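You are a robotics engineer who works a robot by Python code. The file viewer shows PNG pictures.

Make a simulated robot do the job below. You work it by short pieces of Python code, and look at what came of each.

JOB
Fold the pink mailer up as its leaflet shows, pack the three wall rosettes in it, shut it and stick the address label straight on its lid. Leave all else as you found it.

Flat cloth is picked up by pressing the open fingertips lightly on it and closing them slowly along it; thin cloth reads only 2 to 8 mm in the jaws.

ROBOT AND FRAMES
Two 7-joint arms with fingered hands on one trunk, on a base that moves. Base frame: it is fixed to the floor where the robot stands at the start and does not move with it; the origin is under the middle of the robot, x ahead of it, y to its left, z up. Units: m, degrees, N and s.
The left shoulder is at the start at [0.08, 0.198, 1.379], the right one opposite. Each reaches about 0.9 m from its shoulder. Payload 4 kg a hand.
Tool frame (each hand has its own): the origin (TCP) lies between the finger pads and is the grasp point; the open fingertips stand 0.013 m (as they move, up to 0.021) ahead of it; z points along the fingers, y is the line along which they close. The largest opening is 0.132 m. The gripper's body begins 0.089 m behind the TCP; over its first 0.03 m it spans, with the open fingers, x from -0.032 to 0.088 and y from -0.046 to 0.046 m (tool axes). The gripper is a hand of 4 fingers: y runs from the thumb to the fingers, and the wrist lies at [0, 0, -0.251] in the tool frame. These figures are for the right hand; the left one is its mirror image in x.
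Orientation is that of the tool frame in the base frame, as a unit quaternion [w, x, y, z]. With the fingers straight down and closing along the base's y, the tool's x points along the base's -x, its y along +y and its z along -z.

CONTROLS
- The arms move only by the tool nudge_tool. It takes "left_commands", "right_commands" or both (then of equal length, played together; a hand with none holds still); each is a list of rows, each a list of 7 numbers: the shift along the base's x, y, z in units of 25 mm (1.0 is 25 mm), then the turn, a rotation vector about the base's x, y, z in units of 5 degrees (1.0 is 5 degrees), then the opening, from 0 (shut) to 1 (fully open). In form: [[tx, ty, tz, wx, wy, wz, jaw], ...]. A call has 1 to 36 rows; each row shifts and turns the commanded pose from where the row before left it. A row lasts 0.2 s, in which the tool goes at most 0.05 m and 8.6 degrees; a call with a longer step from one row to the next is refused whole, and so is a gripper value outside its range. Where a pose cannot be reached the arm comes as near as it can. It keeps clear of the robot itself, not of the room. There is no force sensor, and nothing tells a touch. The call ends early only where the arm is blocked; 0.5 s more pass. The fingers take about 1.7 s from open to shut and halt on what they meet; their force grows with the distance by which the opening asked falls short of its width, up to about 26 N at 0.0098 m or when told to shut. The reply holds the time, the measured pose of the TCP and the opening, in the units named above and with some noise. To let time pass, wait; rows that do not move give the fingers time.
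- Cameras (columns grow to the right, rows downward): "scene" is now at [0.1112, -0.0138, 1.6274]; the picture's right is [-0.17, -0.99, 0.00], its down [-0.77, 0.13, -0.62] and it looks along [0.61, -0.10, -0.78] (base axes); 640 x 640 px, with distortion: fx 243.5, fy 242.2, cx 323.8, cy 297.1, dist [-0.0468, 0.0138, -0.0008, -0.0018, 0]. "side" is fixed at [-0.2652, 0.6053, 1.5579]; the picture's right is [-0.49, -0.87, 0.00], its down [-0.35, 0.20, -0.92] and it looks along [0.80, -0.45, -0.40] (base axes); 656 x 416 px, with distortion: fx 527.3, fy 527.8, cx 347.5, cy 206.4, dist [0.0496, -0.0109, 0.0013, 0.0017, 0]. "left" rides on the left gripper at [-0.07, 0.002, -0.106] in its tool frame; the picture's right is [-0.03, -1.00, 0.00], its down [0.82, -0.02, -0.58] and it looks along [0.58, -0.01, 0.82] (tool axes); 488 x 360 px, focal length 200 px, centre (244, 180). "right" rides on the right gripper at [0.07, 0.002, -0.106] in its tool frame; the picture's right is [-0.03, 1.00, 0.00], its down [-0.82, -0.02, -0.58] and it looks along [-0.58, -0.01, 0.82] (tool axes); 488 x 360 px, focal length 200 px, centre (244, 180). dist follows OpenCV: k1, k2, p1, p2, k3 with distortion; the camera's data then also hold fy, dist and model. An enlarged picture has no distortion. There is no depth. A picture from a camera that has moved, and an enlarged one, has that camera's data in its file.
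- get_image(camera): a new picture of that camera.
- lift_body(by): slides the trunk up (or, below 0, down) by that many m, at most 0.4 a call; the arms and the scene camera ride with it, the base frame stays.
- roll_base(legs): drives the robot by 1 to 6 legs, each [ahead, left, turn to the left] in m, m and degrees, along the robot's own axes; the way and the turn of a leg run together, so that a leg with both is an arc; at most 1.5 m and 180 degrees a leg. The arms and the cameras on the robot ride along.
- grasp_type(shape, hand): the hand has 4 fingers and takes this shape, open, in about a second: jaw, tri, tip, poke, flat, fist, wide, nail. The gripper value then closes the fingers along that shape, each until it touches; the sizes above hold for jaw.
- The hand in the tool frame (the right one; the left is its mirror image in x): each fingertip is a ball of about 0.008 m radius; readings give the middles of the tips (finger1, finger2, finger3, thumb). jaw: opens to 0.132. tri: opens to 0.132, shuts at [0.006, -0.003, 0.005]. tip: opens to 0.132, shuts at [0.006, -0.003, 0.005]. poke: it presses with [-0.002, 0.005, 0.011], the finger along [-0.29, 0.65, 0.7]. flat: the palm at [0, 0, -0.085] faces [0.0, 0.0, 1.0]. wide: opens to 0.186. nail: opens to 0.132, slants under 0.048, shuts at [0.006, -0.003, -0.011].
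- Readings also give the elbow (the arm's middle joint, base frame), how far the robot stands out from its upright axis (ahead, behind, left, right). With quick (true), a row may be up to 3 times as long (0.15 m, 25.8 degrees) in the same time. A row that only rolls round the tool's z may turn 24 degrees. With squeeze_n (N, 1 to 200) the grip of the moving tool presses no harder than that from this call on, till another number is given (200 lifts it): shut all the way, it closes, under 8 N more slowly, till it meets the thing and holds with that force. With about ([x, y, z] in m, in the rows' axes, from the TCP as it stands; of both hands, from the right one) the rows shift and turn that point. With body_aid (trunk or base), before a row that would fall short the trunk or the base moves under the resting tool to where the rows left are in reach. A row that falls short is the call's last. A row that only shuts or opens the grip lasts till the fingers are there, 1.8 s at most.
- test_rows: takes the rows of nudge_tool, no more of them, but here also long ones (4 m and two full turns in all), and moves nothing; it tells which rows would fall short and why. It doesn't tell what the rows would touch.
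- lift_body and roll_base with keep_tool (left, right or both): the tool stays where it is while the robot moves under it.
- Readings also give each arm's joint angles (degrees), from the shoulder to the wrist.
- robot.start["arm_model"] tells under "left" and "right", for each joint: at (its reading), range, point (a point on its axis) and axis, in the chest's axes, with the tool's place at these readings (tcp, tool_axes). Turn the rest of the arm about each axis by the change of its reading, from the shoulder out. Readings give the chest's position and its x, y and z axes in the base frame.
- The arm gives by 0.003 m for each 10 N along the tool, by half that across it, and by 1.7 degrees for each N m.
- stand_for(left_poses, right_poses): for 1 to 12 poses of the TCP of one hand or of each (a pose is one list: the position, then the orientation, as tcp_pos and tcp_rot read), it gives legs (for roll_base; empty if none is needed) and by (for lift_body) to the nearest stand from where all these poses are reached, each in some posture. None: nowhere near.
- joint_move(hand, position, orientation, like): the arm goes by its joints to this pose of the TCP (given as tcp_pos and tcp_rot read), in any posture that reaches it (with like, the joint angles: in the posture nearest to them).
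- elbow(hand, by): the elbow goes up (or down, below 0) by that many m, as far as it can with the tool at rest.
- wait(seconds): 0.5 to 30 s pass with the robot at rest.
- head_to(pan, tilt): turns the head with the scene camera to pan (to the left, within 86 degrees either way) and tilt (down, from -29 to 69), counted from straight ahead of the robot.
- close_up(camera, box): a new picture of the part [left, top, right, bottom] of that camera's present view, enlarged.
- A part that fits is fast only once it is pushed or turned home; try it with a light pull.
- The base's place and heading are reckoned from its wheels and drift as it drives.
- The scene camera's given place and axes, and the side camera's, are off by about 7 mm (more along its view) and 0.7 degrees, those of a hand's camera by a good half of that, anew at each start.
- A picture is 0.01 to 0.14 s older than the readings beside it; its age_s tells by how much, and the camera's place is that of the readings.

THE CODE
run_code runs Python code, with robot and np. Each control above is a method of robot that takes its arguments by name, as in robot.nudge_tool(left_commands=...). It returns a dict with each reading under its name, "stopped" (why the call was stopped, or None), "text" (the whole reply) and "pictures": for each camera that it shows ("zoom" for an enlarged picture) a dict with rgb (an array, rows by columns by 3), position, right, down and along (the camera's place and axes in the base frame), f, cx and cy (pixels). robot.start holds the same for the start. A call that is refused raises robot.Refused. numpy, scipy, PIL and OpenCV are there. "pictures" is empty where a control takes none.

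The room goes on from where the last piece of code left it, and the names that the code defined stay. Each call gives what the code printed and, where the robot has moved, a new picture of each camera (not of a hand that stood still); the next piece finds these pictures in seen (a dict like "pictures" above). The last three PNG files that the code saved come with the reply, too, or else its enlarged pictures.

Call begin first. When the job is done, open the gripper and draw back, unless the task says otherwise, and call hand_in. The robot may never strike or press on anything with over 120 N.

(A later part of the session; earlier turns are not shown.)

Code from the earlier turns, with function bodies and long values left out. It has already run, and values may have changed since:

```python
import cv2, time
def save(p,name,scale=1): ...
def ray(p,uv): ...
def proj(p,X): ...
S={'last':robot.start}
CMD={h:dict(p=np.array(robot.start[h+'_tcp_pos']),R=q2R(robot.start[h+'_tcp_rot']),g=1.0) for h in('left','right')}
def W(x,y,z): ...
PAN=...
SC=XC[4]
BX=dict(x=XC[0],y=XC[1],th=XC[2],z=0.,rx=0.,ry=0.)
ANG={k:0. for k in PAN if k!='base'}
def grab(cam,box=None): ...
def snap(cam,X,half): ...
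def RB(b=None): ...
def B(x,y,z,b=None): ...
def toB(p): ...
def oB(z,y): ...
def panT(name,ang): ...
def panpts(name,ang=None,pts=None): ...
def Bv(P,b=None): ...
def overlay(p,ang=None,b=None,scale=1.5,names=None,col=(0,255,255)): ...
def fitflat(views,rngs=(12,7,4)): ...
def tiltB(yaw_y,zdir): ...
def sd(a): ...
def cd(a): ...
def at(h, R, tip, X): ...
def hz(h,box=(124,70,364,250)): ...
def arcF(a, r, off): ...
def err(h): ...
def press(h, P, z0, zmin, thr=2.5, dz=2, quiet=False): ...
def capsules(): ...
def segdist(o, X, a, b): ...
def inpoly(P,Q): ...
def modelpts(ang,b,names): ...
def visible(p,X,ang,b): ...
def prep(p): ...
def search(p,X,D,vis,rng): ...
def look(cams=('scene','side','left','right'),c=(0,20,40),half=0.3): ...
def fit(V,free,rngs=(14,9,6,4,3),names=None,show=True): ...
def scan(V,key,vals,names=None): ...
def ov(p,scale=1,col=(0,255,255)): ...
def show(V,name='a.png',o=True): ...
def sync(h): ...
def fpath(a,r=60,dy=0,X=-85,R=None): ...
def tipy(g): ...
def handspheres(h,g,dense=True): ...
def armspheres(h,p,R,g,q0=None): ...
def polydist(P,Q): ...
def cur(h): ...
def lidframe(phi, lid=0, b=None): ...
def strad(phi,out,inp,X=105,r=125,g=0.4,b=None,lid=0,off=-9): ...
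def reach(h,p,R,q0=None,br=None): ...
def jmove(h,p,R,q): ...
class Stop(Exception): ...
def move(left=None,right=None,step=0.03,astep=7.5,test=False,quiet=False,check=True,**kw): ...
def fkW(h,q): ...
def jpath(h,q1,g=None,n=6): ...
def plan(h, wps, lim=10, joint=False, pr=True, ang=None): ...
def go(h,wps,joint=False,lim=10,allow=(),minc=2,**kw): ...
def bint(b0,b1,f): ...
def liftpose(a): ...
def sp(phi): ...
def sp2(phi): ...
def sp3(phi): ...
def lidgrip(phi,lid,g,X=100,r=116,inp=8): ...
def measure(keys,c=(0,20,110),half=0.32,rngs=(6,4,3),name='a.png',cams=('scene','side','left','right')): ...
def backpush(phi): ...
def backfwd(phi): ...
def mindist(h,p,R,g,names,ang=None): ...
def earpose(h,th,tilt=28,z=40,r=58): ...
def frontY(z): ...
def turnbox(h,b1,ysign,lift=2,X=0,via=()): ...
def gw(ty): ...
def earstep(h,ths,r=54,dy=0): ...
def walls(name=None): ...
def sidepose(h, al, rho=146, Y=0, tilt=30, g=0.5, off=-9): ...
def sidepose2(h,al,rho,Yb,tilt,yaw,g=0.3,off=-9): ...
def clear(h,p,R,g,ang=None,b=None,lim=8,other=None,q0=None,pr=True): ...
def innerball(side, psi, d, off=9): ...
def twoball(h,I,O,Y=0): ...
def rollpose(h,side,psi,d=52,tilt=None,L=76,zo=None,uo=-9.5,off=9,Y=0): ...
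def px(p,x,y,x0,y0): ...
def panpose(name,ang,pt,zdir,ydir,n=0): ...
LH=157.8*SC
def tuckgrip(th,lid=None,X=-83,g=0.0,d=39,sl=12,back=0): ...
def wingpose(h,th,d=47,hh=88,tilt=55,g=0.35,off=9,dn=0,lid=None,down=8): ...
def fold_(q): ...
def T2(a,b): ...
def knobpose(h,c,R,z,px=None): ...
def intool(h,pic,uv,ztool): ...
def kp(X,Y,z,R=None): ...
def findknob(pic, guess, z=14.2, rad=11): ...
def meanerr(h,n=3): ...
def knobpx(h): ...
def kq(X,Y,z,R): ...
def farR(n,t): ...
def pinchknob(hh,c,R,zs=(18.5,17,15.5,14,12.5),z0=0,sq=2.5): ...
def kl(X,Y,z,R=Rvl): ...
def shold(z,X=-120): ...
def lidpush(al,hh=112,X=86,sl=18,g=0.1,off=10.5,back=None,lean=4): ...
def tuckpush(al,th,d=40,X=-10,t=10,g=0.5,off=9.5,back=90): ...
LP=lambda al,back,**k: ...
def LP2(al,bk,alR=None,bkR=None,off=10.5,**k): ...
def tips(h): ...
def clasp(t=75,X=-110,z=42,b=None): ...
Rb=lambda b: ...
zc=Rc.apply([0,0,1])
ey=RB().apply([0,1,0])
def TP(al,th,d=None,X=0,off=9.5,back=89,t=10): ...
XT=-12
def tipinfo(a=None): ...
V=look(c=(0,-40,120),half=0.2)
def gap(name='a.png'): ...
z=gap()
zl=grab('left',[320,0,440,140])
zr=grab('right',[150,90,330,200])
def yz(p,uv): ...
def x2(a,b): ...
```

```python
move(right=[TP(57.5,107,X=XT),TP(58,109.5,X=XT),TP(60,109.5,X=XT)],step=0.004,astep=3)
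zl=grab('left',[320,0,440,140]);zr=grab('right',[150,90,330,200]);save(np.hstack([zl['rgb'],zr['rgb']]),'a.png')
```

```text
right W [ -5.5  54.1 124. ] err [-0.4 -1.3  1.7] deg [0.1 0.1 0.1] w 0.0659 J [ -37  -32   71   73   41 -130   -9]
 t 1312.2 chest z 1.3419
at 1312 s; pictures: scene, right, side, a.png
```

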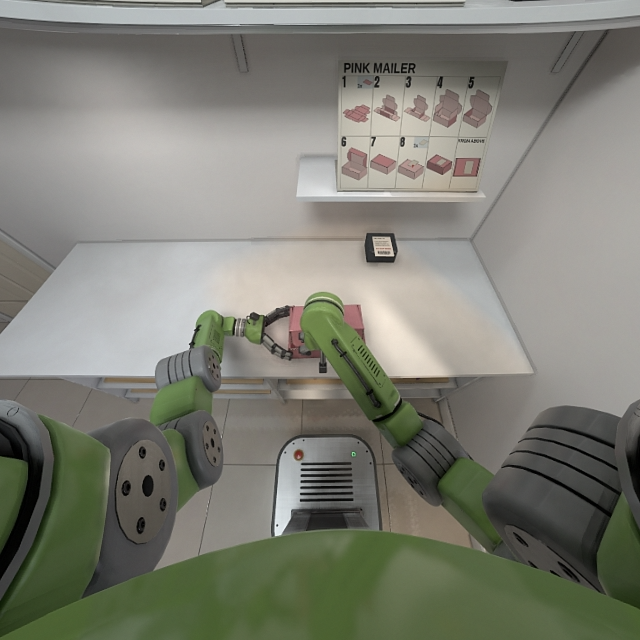

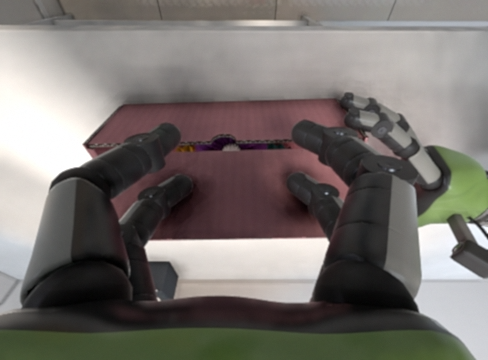

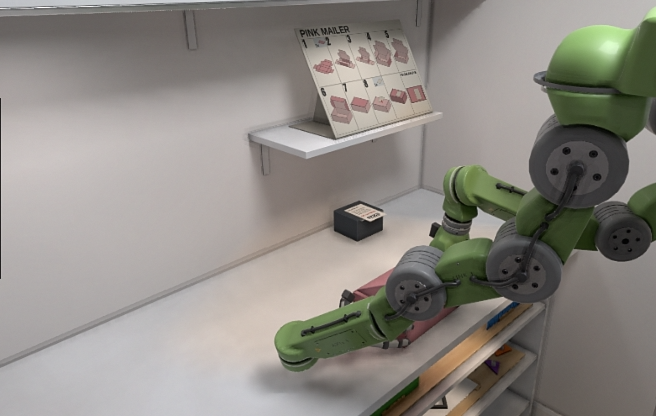

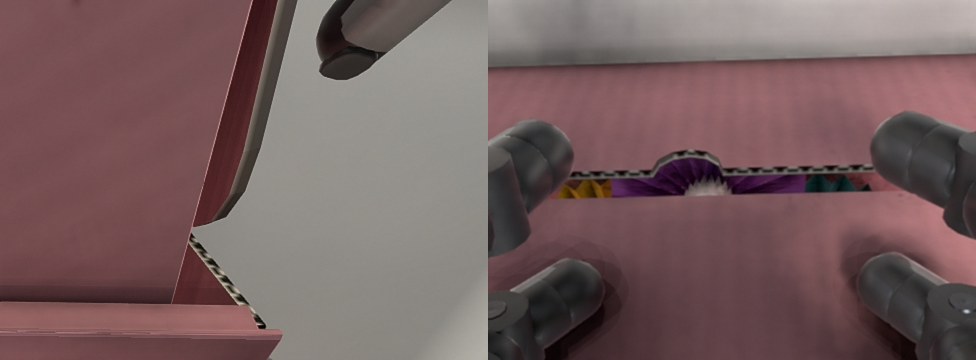

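```python
print('tip',x2(yz(zl,(196,227)),yz(zr,(760-488,194))))
print('wall inner',x2(yz(zl,(237,303)),yz(zr,(760-488,176))),'outer',x2(yz(zl,(247,303)),yz(zr,(760-488,168))))
```

```text
tip [-68.   84.6]
wall inner [-70.7  79.1] outer [-73.3  78.7]
at 1312 s; pictures: none, as the robot has not moved
```

```python
move(right=[TP(62,109.5,X=XT),TP(64,109.3,X=XT),TP(66.5,108.5,X=XT),TP(69,107,X=XT)],step=0.004,astep=3)
zl=grab('left',[320,0,440,140]);zr=grab('right',[150,90,330,200]);save(np.hstack([zl['rgb'],zr['rgb']]),'a.png')
```

```text
right W [ -4.5  47.4 101.8] err [ 0.5 -1.6  1.3] deg [0.2 0.1 0.3] w 0.0663 J [ -38  -32   67   74   38 -126  -11]
 t 1314.1 chest z 1.3419
at 1314 s; pictures: scene, right, side, a.png
```

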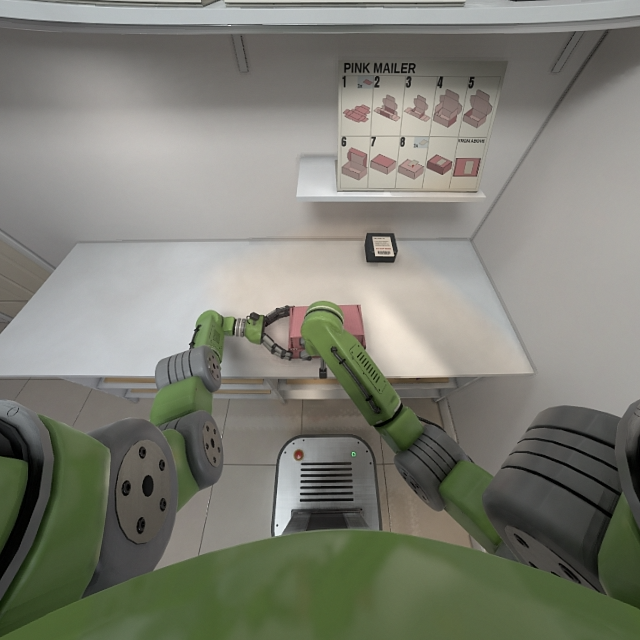

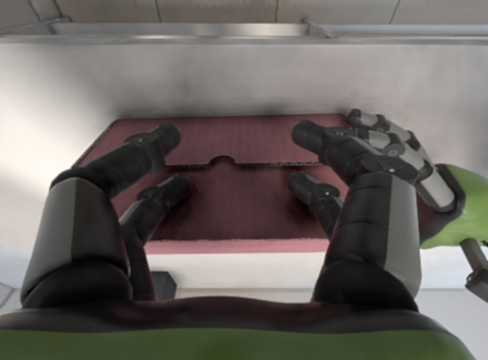

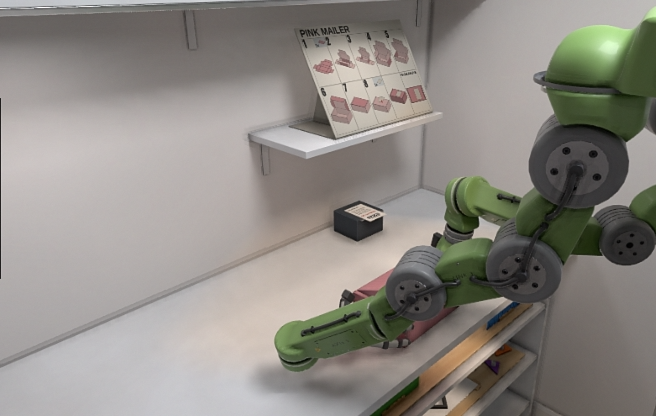

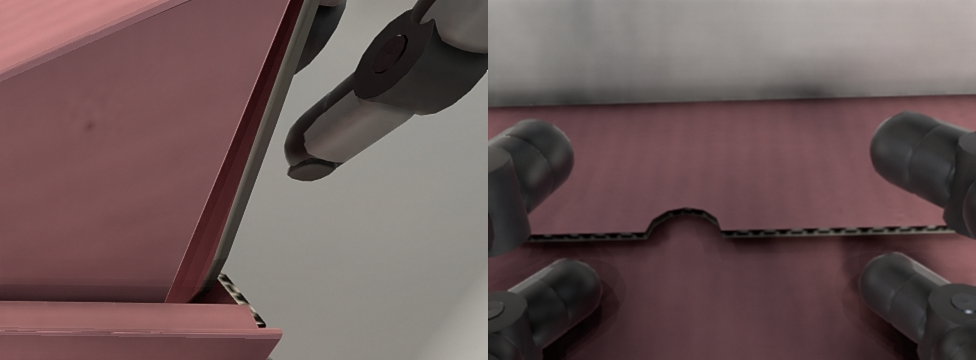

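```python
p=CMD['right']['p']
move(right=[(p-ey*0.006+np.array([0,0,-0.0005]),None,None),(p-ey*0.016,None,None)],step=0.004)
move(right=[(p-ey*0.02+np.array([0,0,0.07]),None,None)])
ANG.update(lid=68,tuck=103,back=89)
V=look(c=(0,-40,100),half=0.2);fit(V,['lid','tuck'],rngs=(9,6,4));fit(V,['x','y','th','lid','back','front'],rngs=(4,3));show(V);print(S['last']['left_grip_width'])
```

```text
right W [ -5.6  33.8 100. ] err [-0.6  0.8 -0.5] deg [ 0.2 -0.1 -0.2] w 0.0662 J [ -39  -35   68   76   38 -126   -9]
 t 1315.4 chest z 1.3419
right W [ -3.7  28.9 172.1] err [ 1.1 -0.1  1.6] deg [ 0.3 -0.  -0.1] w 0.0662 J [ -40  -40   83   74   47 -140    0]
 t 1316.5 chest z 1.3418
fit {'lid': 69.3, 'tuck': 109.5} score 0.499
fit {'x': 5.6, 'y': 142.1, 'th': 0.8, 'lid': 69.4, 'back': 88.9, 'front': 90.6} score 0.494
0.1539
at 1316 s; pictures: scene, right, side, a.png
```

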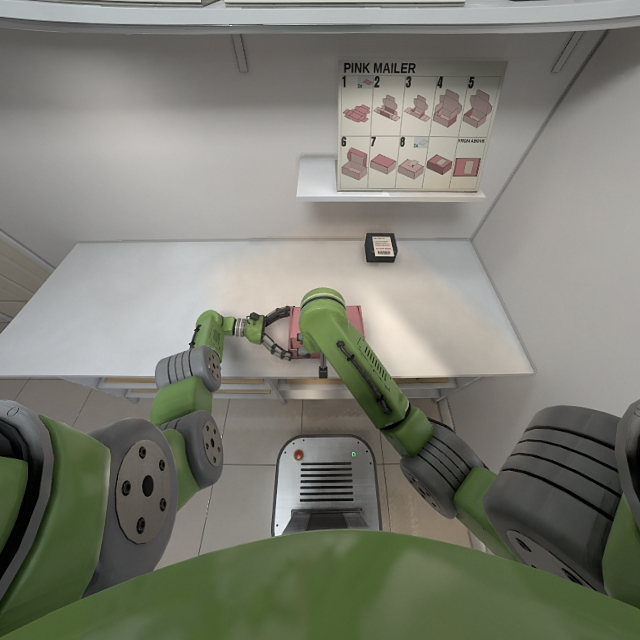

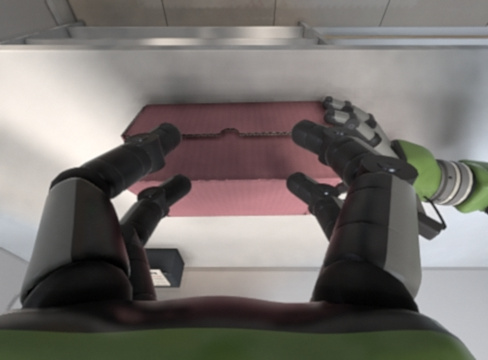

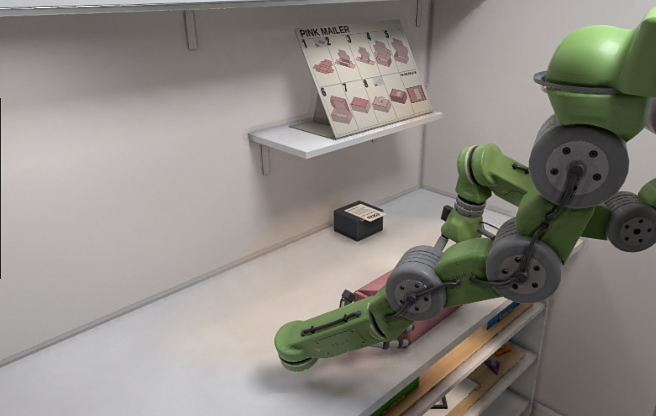

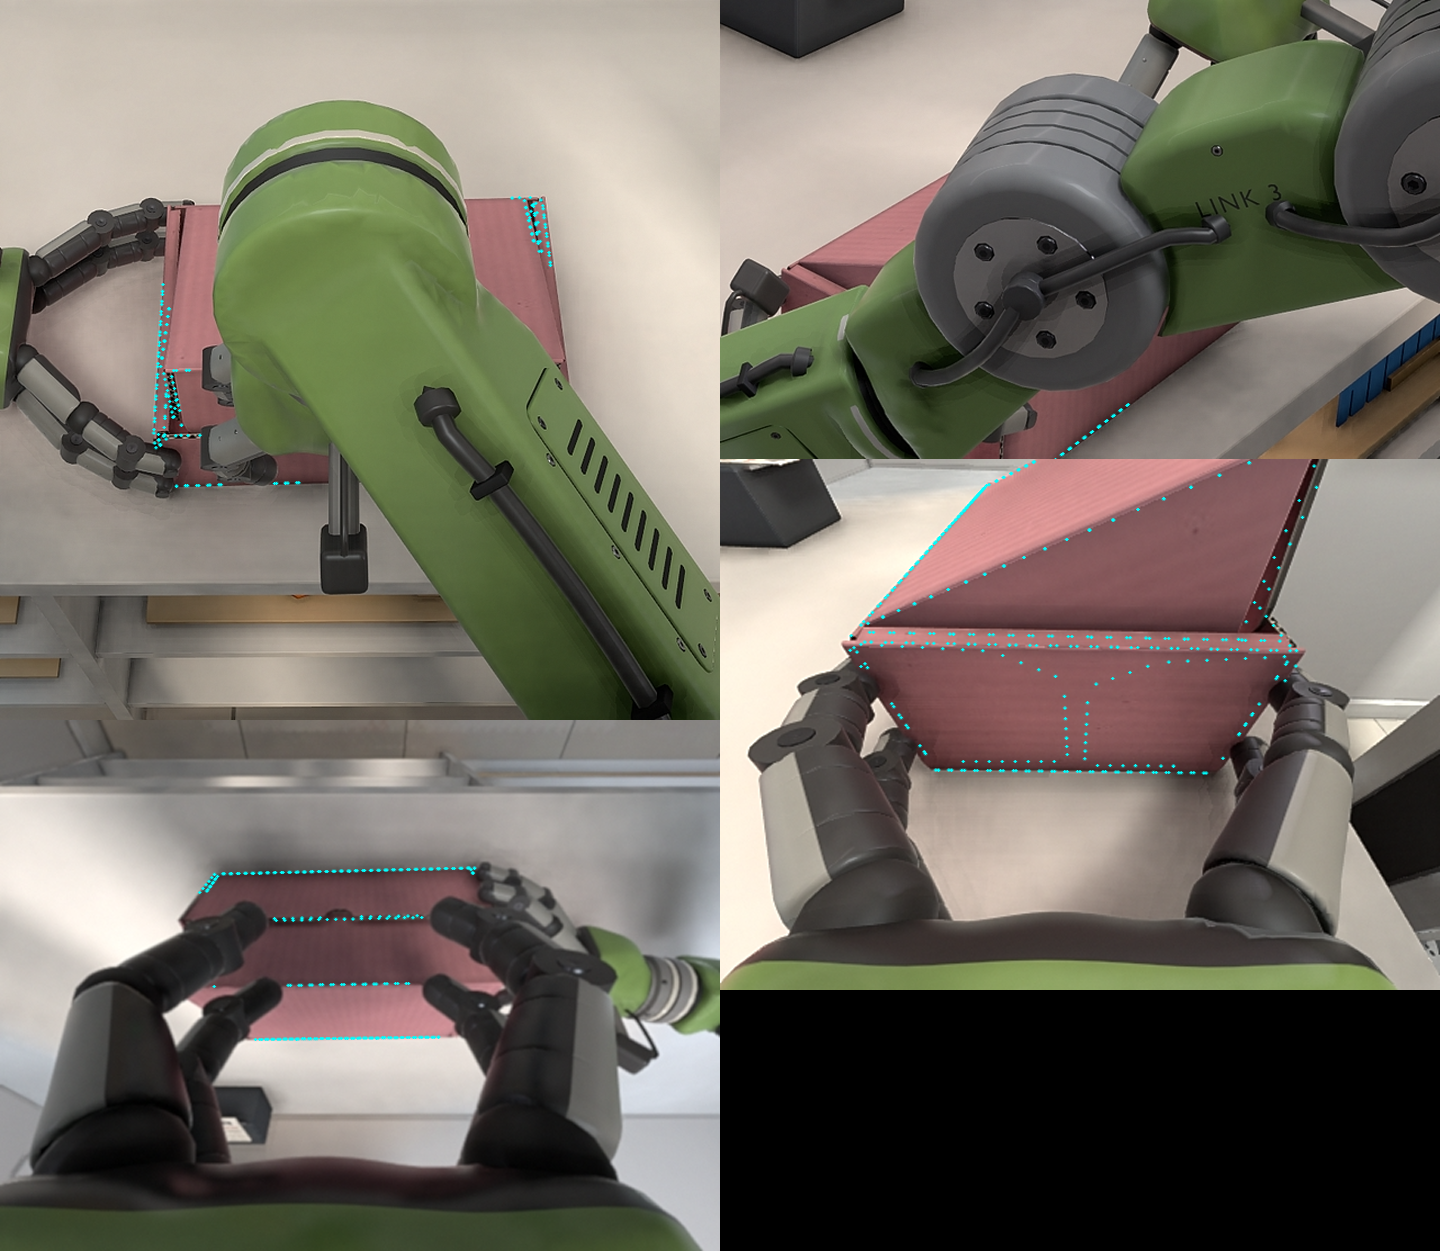

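```python
def lidtop(al,X=0,d=134,off=10.7,t=4,back=89,g=0.5):
    p,_=panpose('lid',{'lid':al,'back':back},(X,LH+d),[0,0,1],[0,1,0],-off)
    R=oB([0,sd(t),-cd(t)],[-1,0,0]);return at('right',R,(-18,0,5),p),R,g
BX.update(y=141.8,th=0.7)
go('right',[lidtop(69,off=28)],allow=('lid','tuck'))
move(right=[lidtop(a) for a in (69,73,77,81,85,88)],step=0.006)
ANG.update(lid=88,tuck=92)
V=look(c=(0,-40,100),half=0.2);fit(V,['lid','back','front'],rngs=(4,3));show(V,o=False);print(S['last']['left_grip_width'])
```

```text
right W [  5.5  87.6 160. ] err [-0.7  0.7  2.1] deg [ 0.  -0.1 -0. ] w 0.0662 J [ -30  -24   79   59   54 -143   -5]
 t 1317.5 chest z 1.3397
right W [  6.7  67.4 100. ] err [ 0.3 -0.1  0.5] deg [ 0.3  0.1 -0. ] w 0.0661 J [ -32  -27   70   65   46 -131  -12]
 t 1320.4 chest z 1.3409
fit {'lid': 87.4, 'back': 89.6, 'front': 89.9} score 0.5
0.1539
at 1320 s; pictures: scene, right, side, a.png
```

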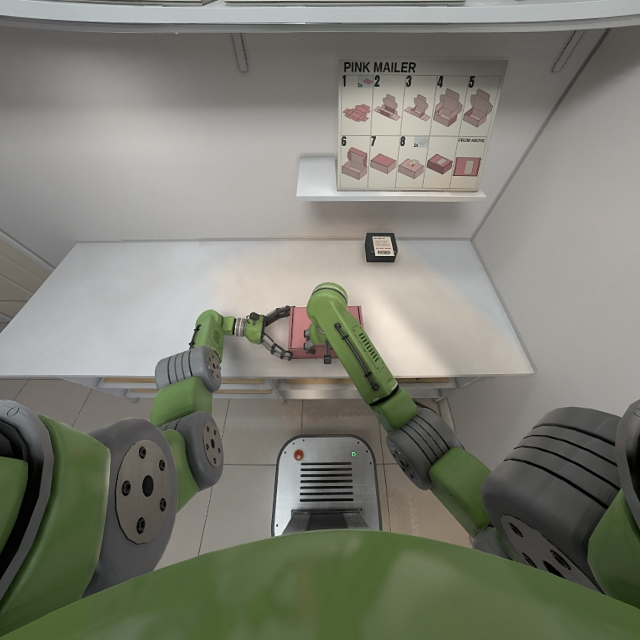

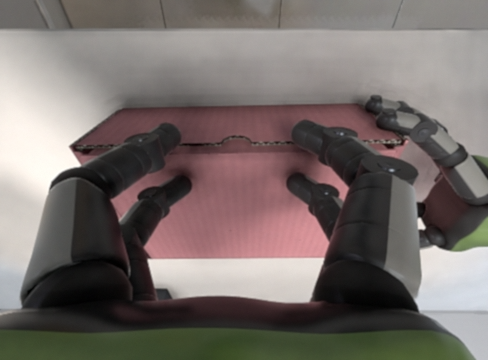

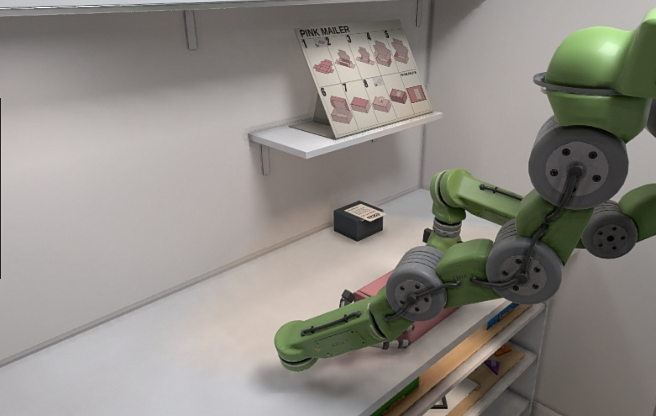

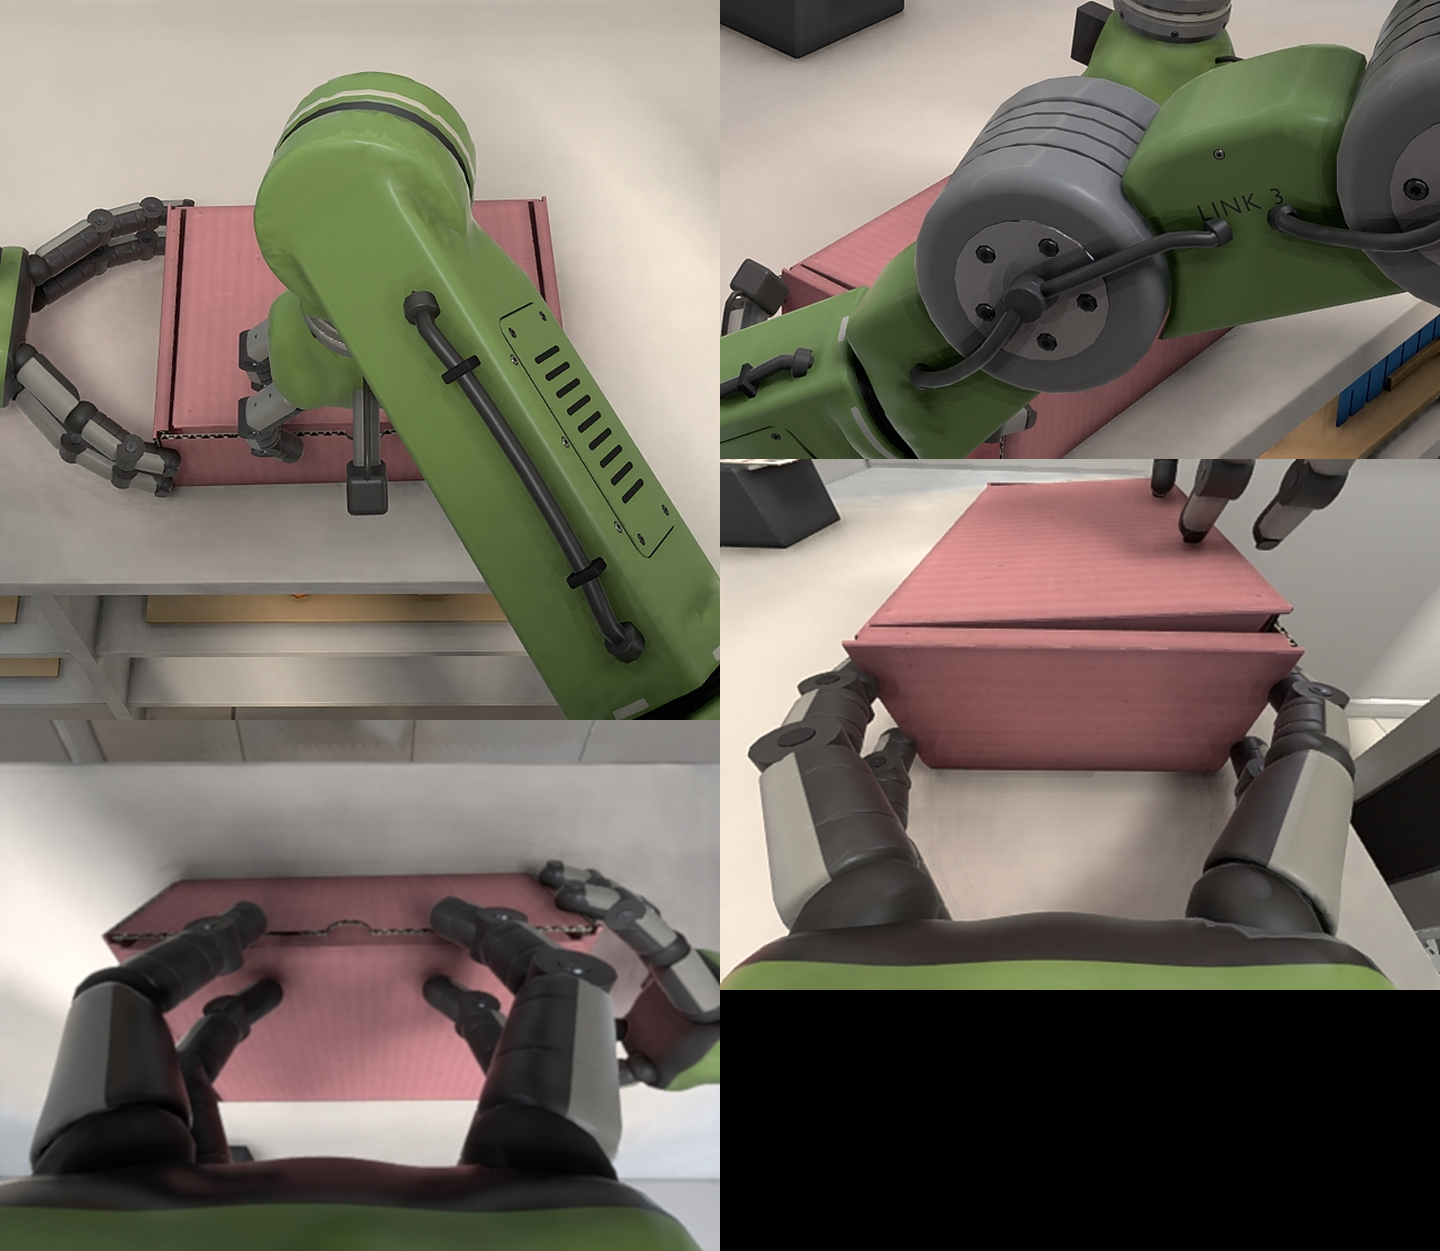

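```python
ims=[]
for a in (89.5,90.5,91.5):
    move(right=[lidtop(a)],step=0.003,quiet=True);print(a,err('right'));ims.append(grab('left',[290,40,430,150])['rgb'])
save(np.hstack(ims),'a.png')
```

```text
89.5 [0.  0.3 1.9]
90.5 [-0.2  0.2  2.2]
91.5 [ 2.2 -1.1  1.6]
at 1323 s; pictures: scene, right, side, a.png
```

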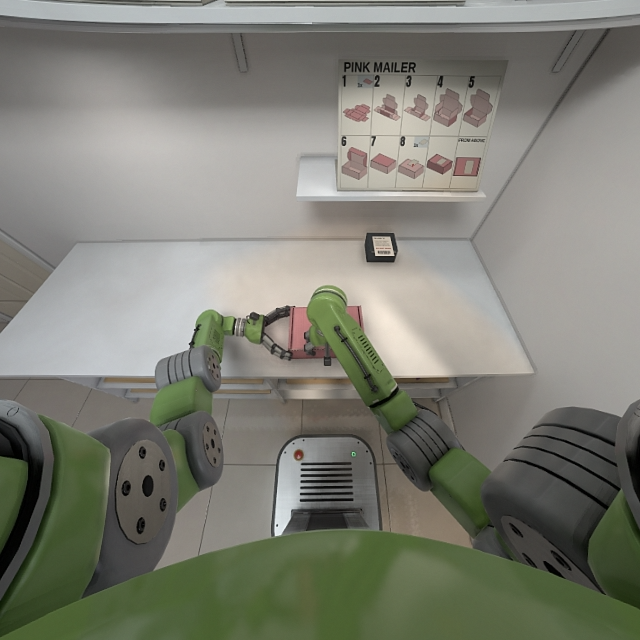

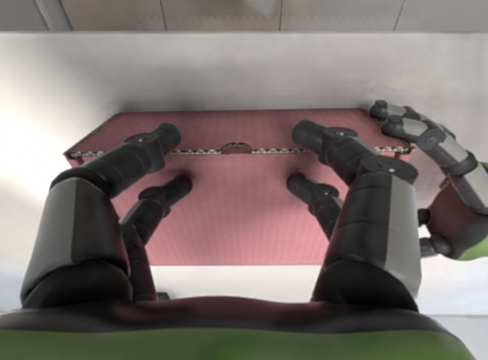

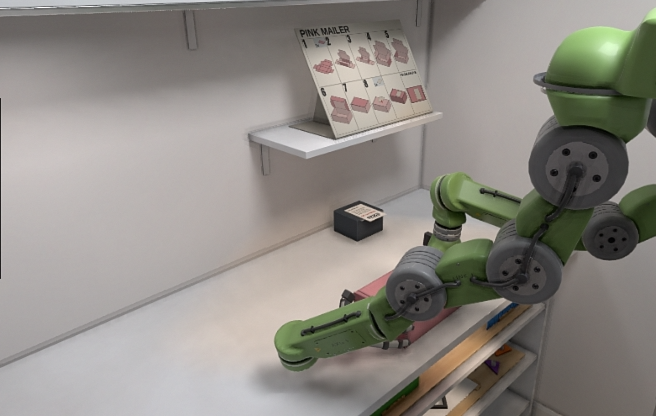

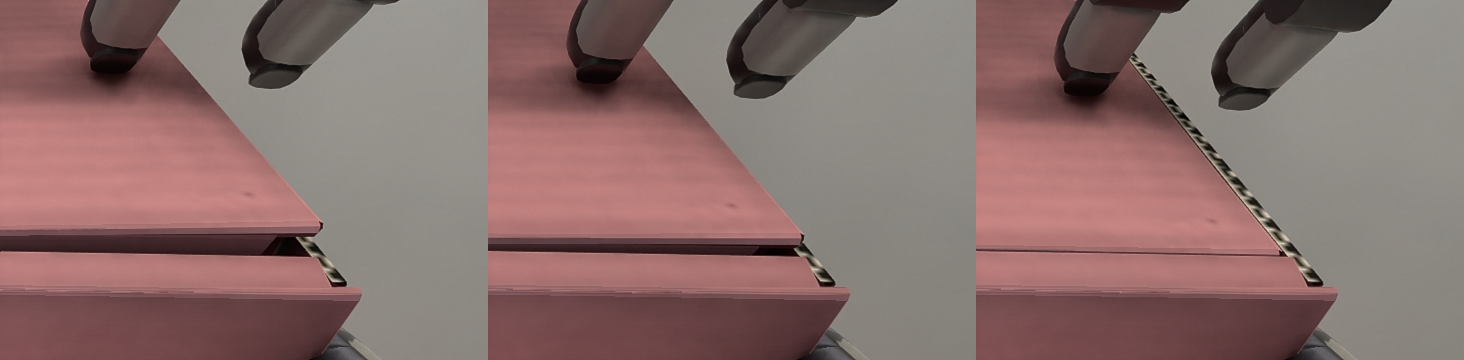

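```python
p=CMD['right']['p']
move(right=[(p+np.array([0,0,0.008]),None,None)],step=0.003,quiet=True)
move(right=[(p+np.array([0,0,0.05]),None,None)],quiet=True)
robot.wait(seconds=2)
a=grab('left',[290,40,430,150])['rgb'];b=grab('left',[60,40,200,150])['rgb'];c=grab('right')['rgb'];save(np.hstack([b,a,c]),'a.png')
z=snap('scene',W(245,500,70),0.13);z2=snap('side',W(245,500,70),0.13);show([z,z2],'b.png',o=False)
```

```text
at 1327 s; pictures: scene, right, left, side, a.png, b.png
```

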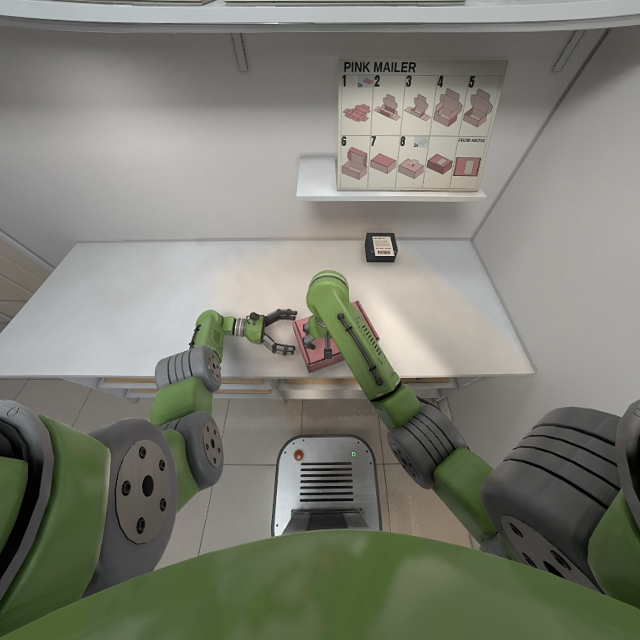

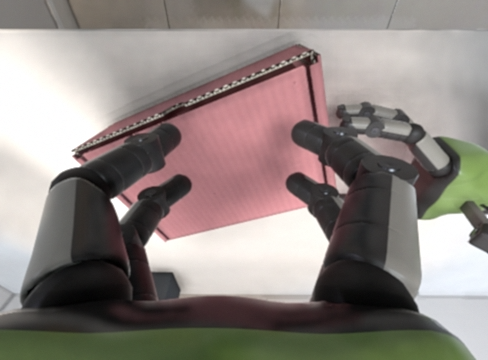

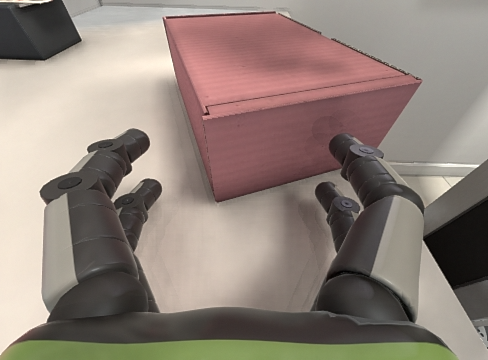

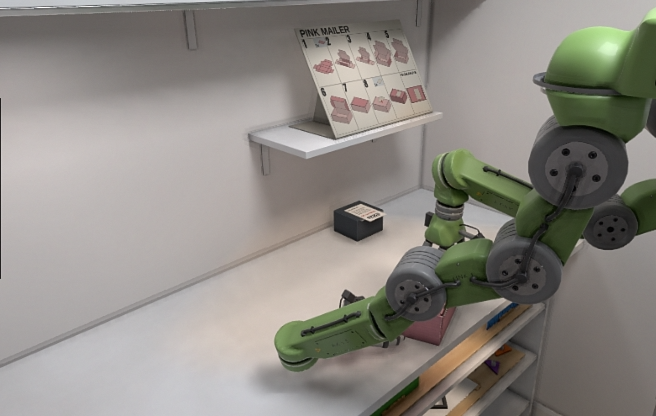

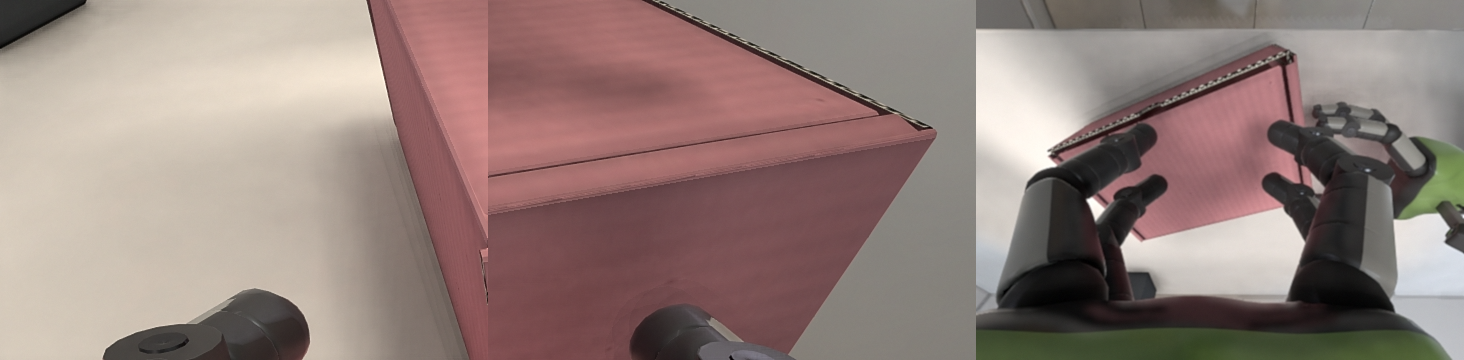

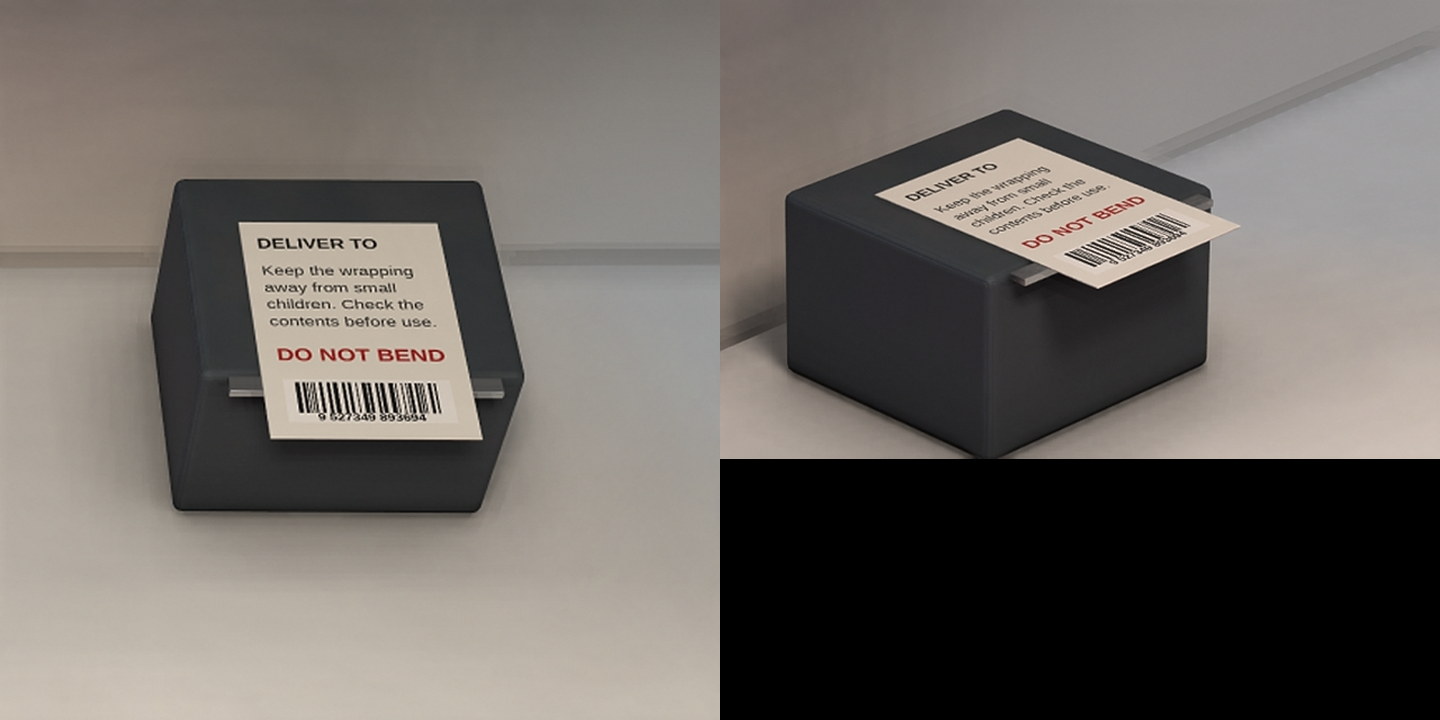

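```python
r=robot.wait(seconds=0.5);print(r['left_grip_width'])
move(left=[(CMD['left']['p']-zc*0.05,None,None)],squeeze_n=200)
move(right=[(CMD['right']['p']+np.array([0,0,0.03]),None,None),(W(200,90,170),oB([-0.2,0.1,-1],[-1,0,0]),0.3),(W(290,130,150),None,None)])
BX.update(x=50,y=135,th=22);ANG.update(lid=92,back=88,tuck=88,front=87,wingL=89,wingR=89)
V=look(c=(0,0,40),half=0.25);fit(V,['x','y','th']);fit(V,['x','y','th','lid','back','front'],rngs=(6,4,3));show(V)
```

```text
0.1115
left W [-157.5  144.3   52.9] err [-2.2  3.7 -1. ] deg [ 0.1 -0.1  0.1] w 0.1115 J [  27   19   34    6  112 -132   11]
 t 1328.6 chest z 1.3322
right W [289.3 127.4 154. ] err [-0.7 -2.6  4. ] deg [ 0.  -0.  -0.2] w 0.0396 J [  20  -20   76   59   74 -148  -47]
 t 1331.6 chest z 1.3307
fit {'x': 36.4, 'y': 128.6, 'th': 20.5} score 0.431
fit {'x': 35.1, 'y': 128.8, 'th': 20.4, 'lid': 90.4, 'back': 89.3, 'front': 87.5} score 0.455
at 1332 s; pictures: scene, right, left, side, a.png
```

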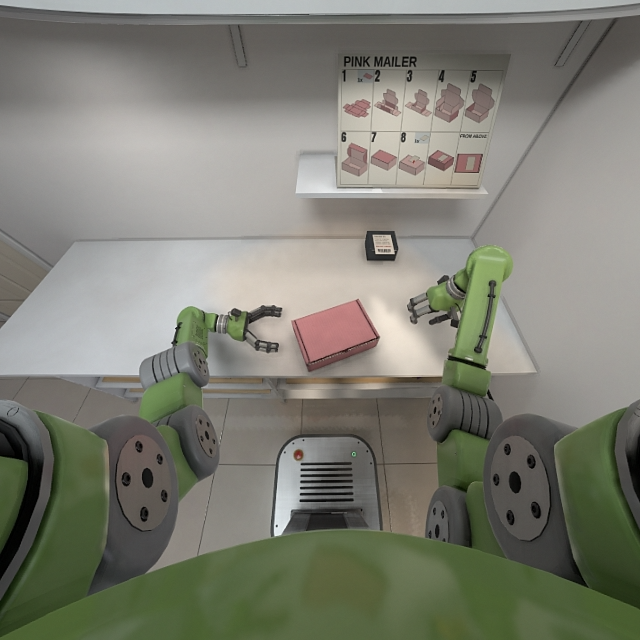

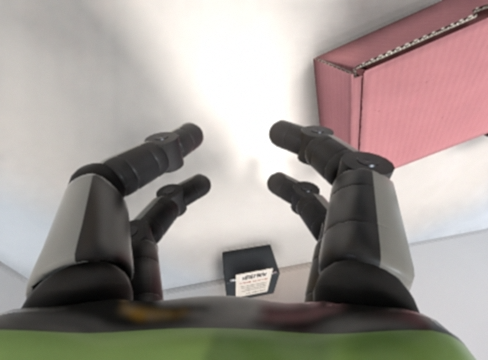

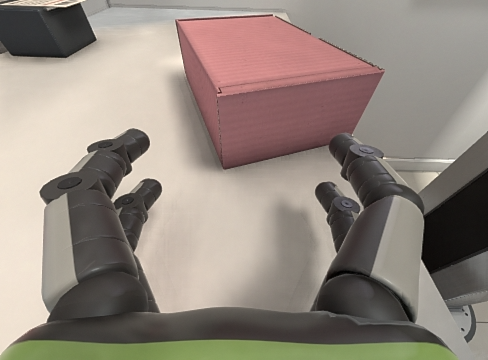

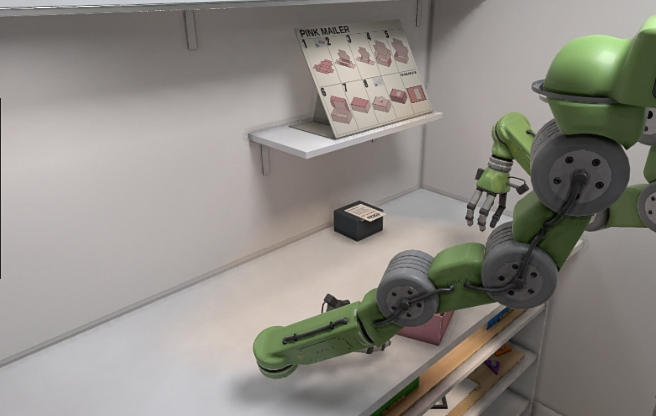

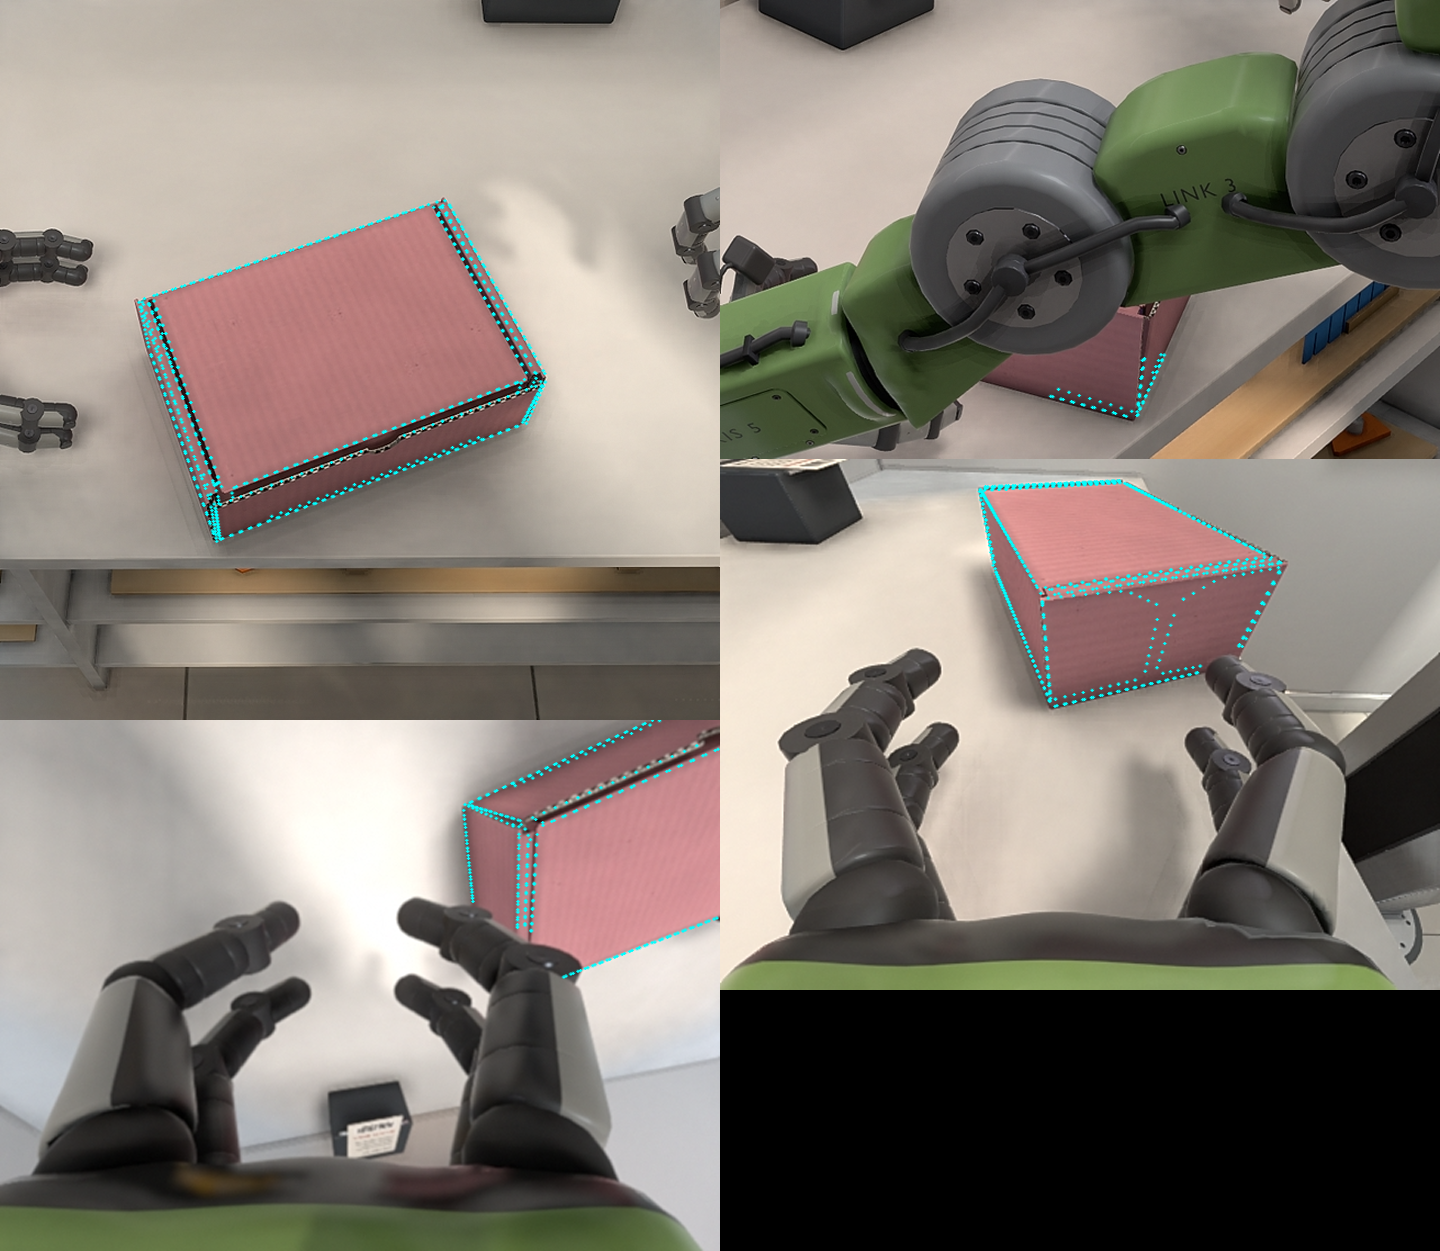

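```python
a=grab('scene',[396,128,496,186]);b=grab('scene',[452,142,488,182]);c=grab('scene',[422,140,458,180]);d=grab('side',[375,66,435,122])
ims=[cv2.resize(x['rgb'],(int(x['rgb'].shape[1]*640/x['rgb'].shape[0]),640),interpolation=cv2.INTER_CUBIC) for x in (a,b,c,d)]
save(np.hstack(ims[:2]),'a.png');save(np.hstack(ims[2:]),'b.png');LF=b
```

```text
at 1332 s; pictures: a.png, b.png
```

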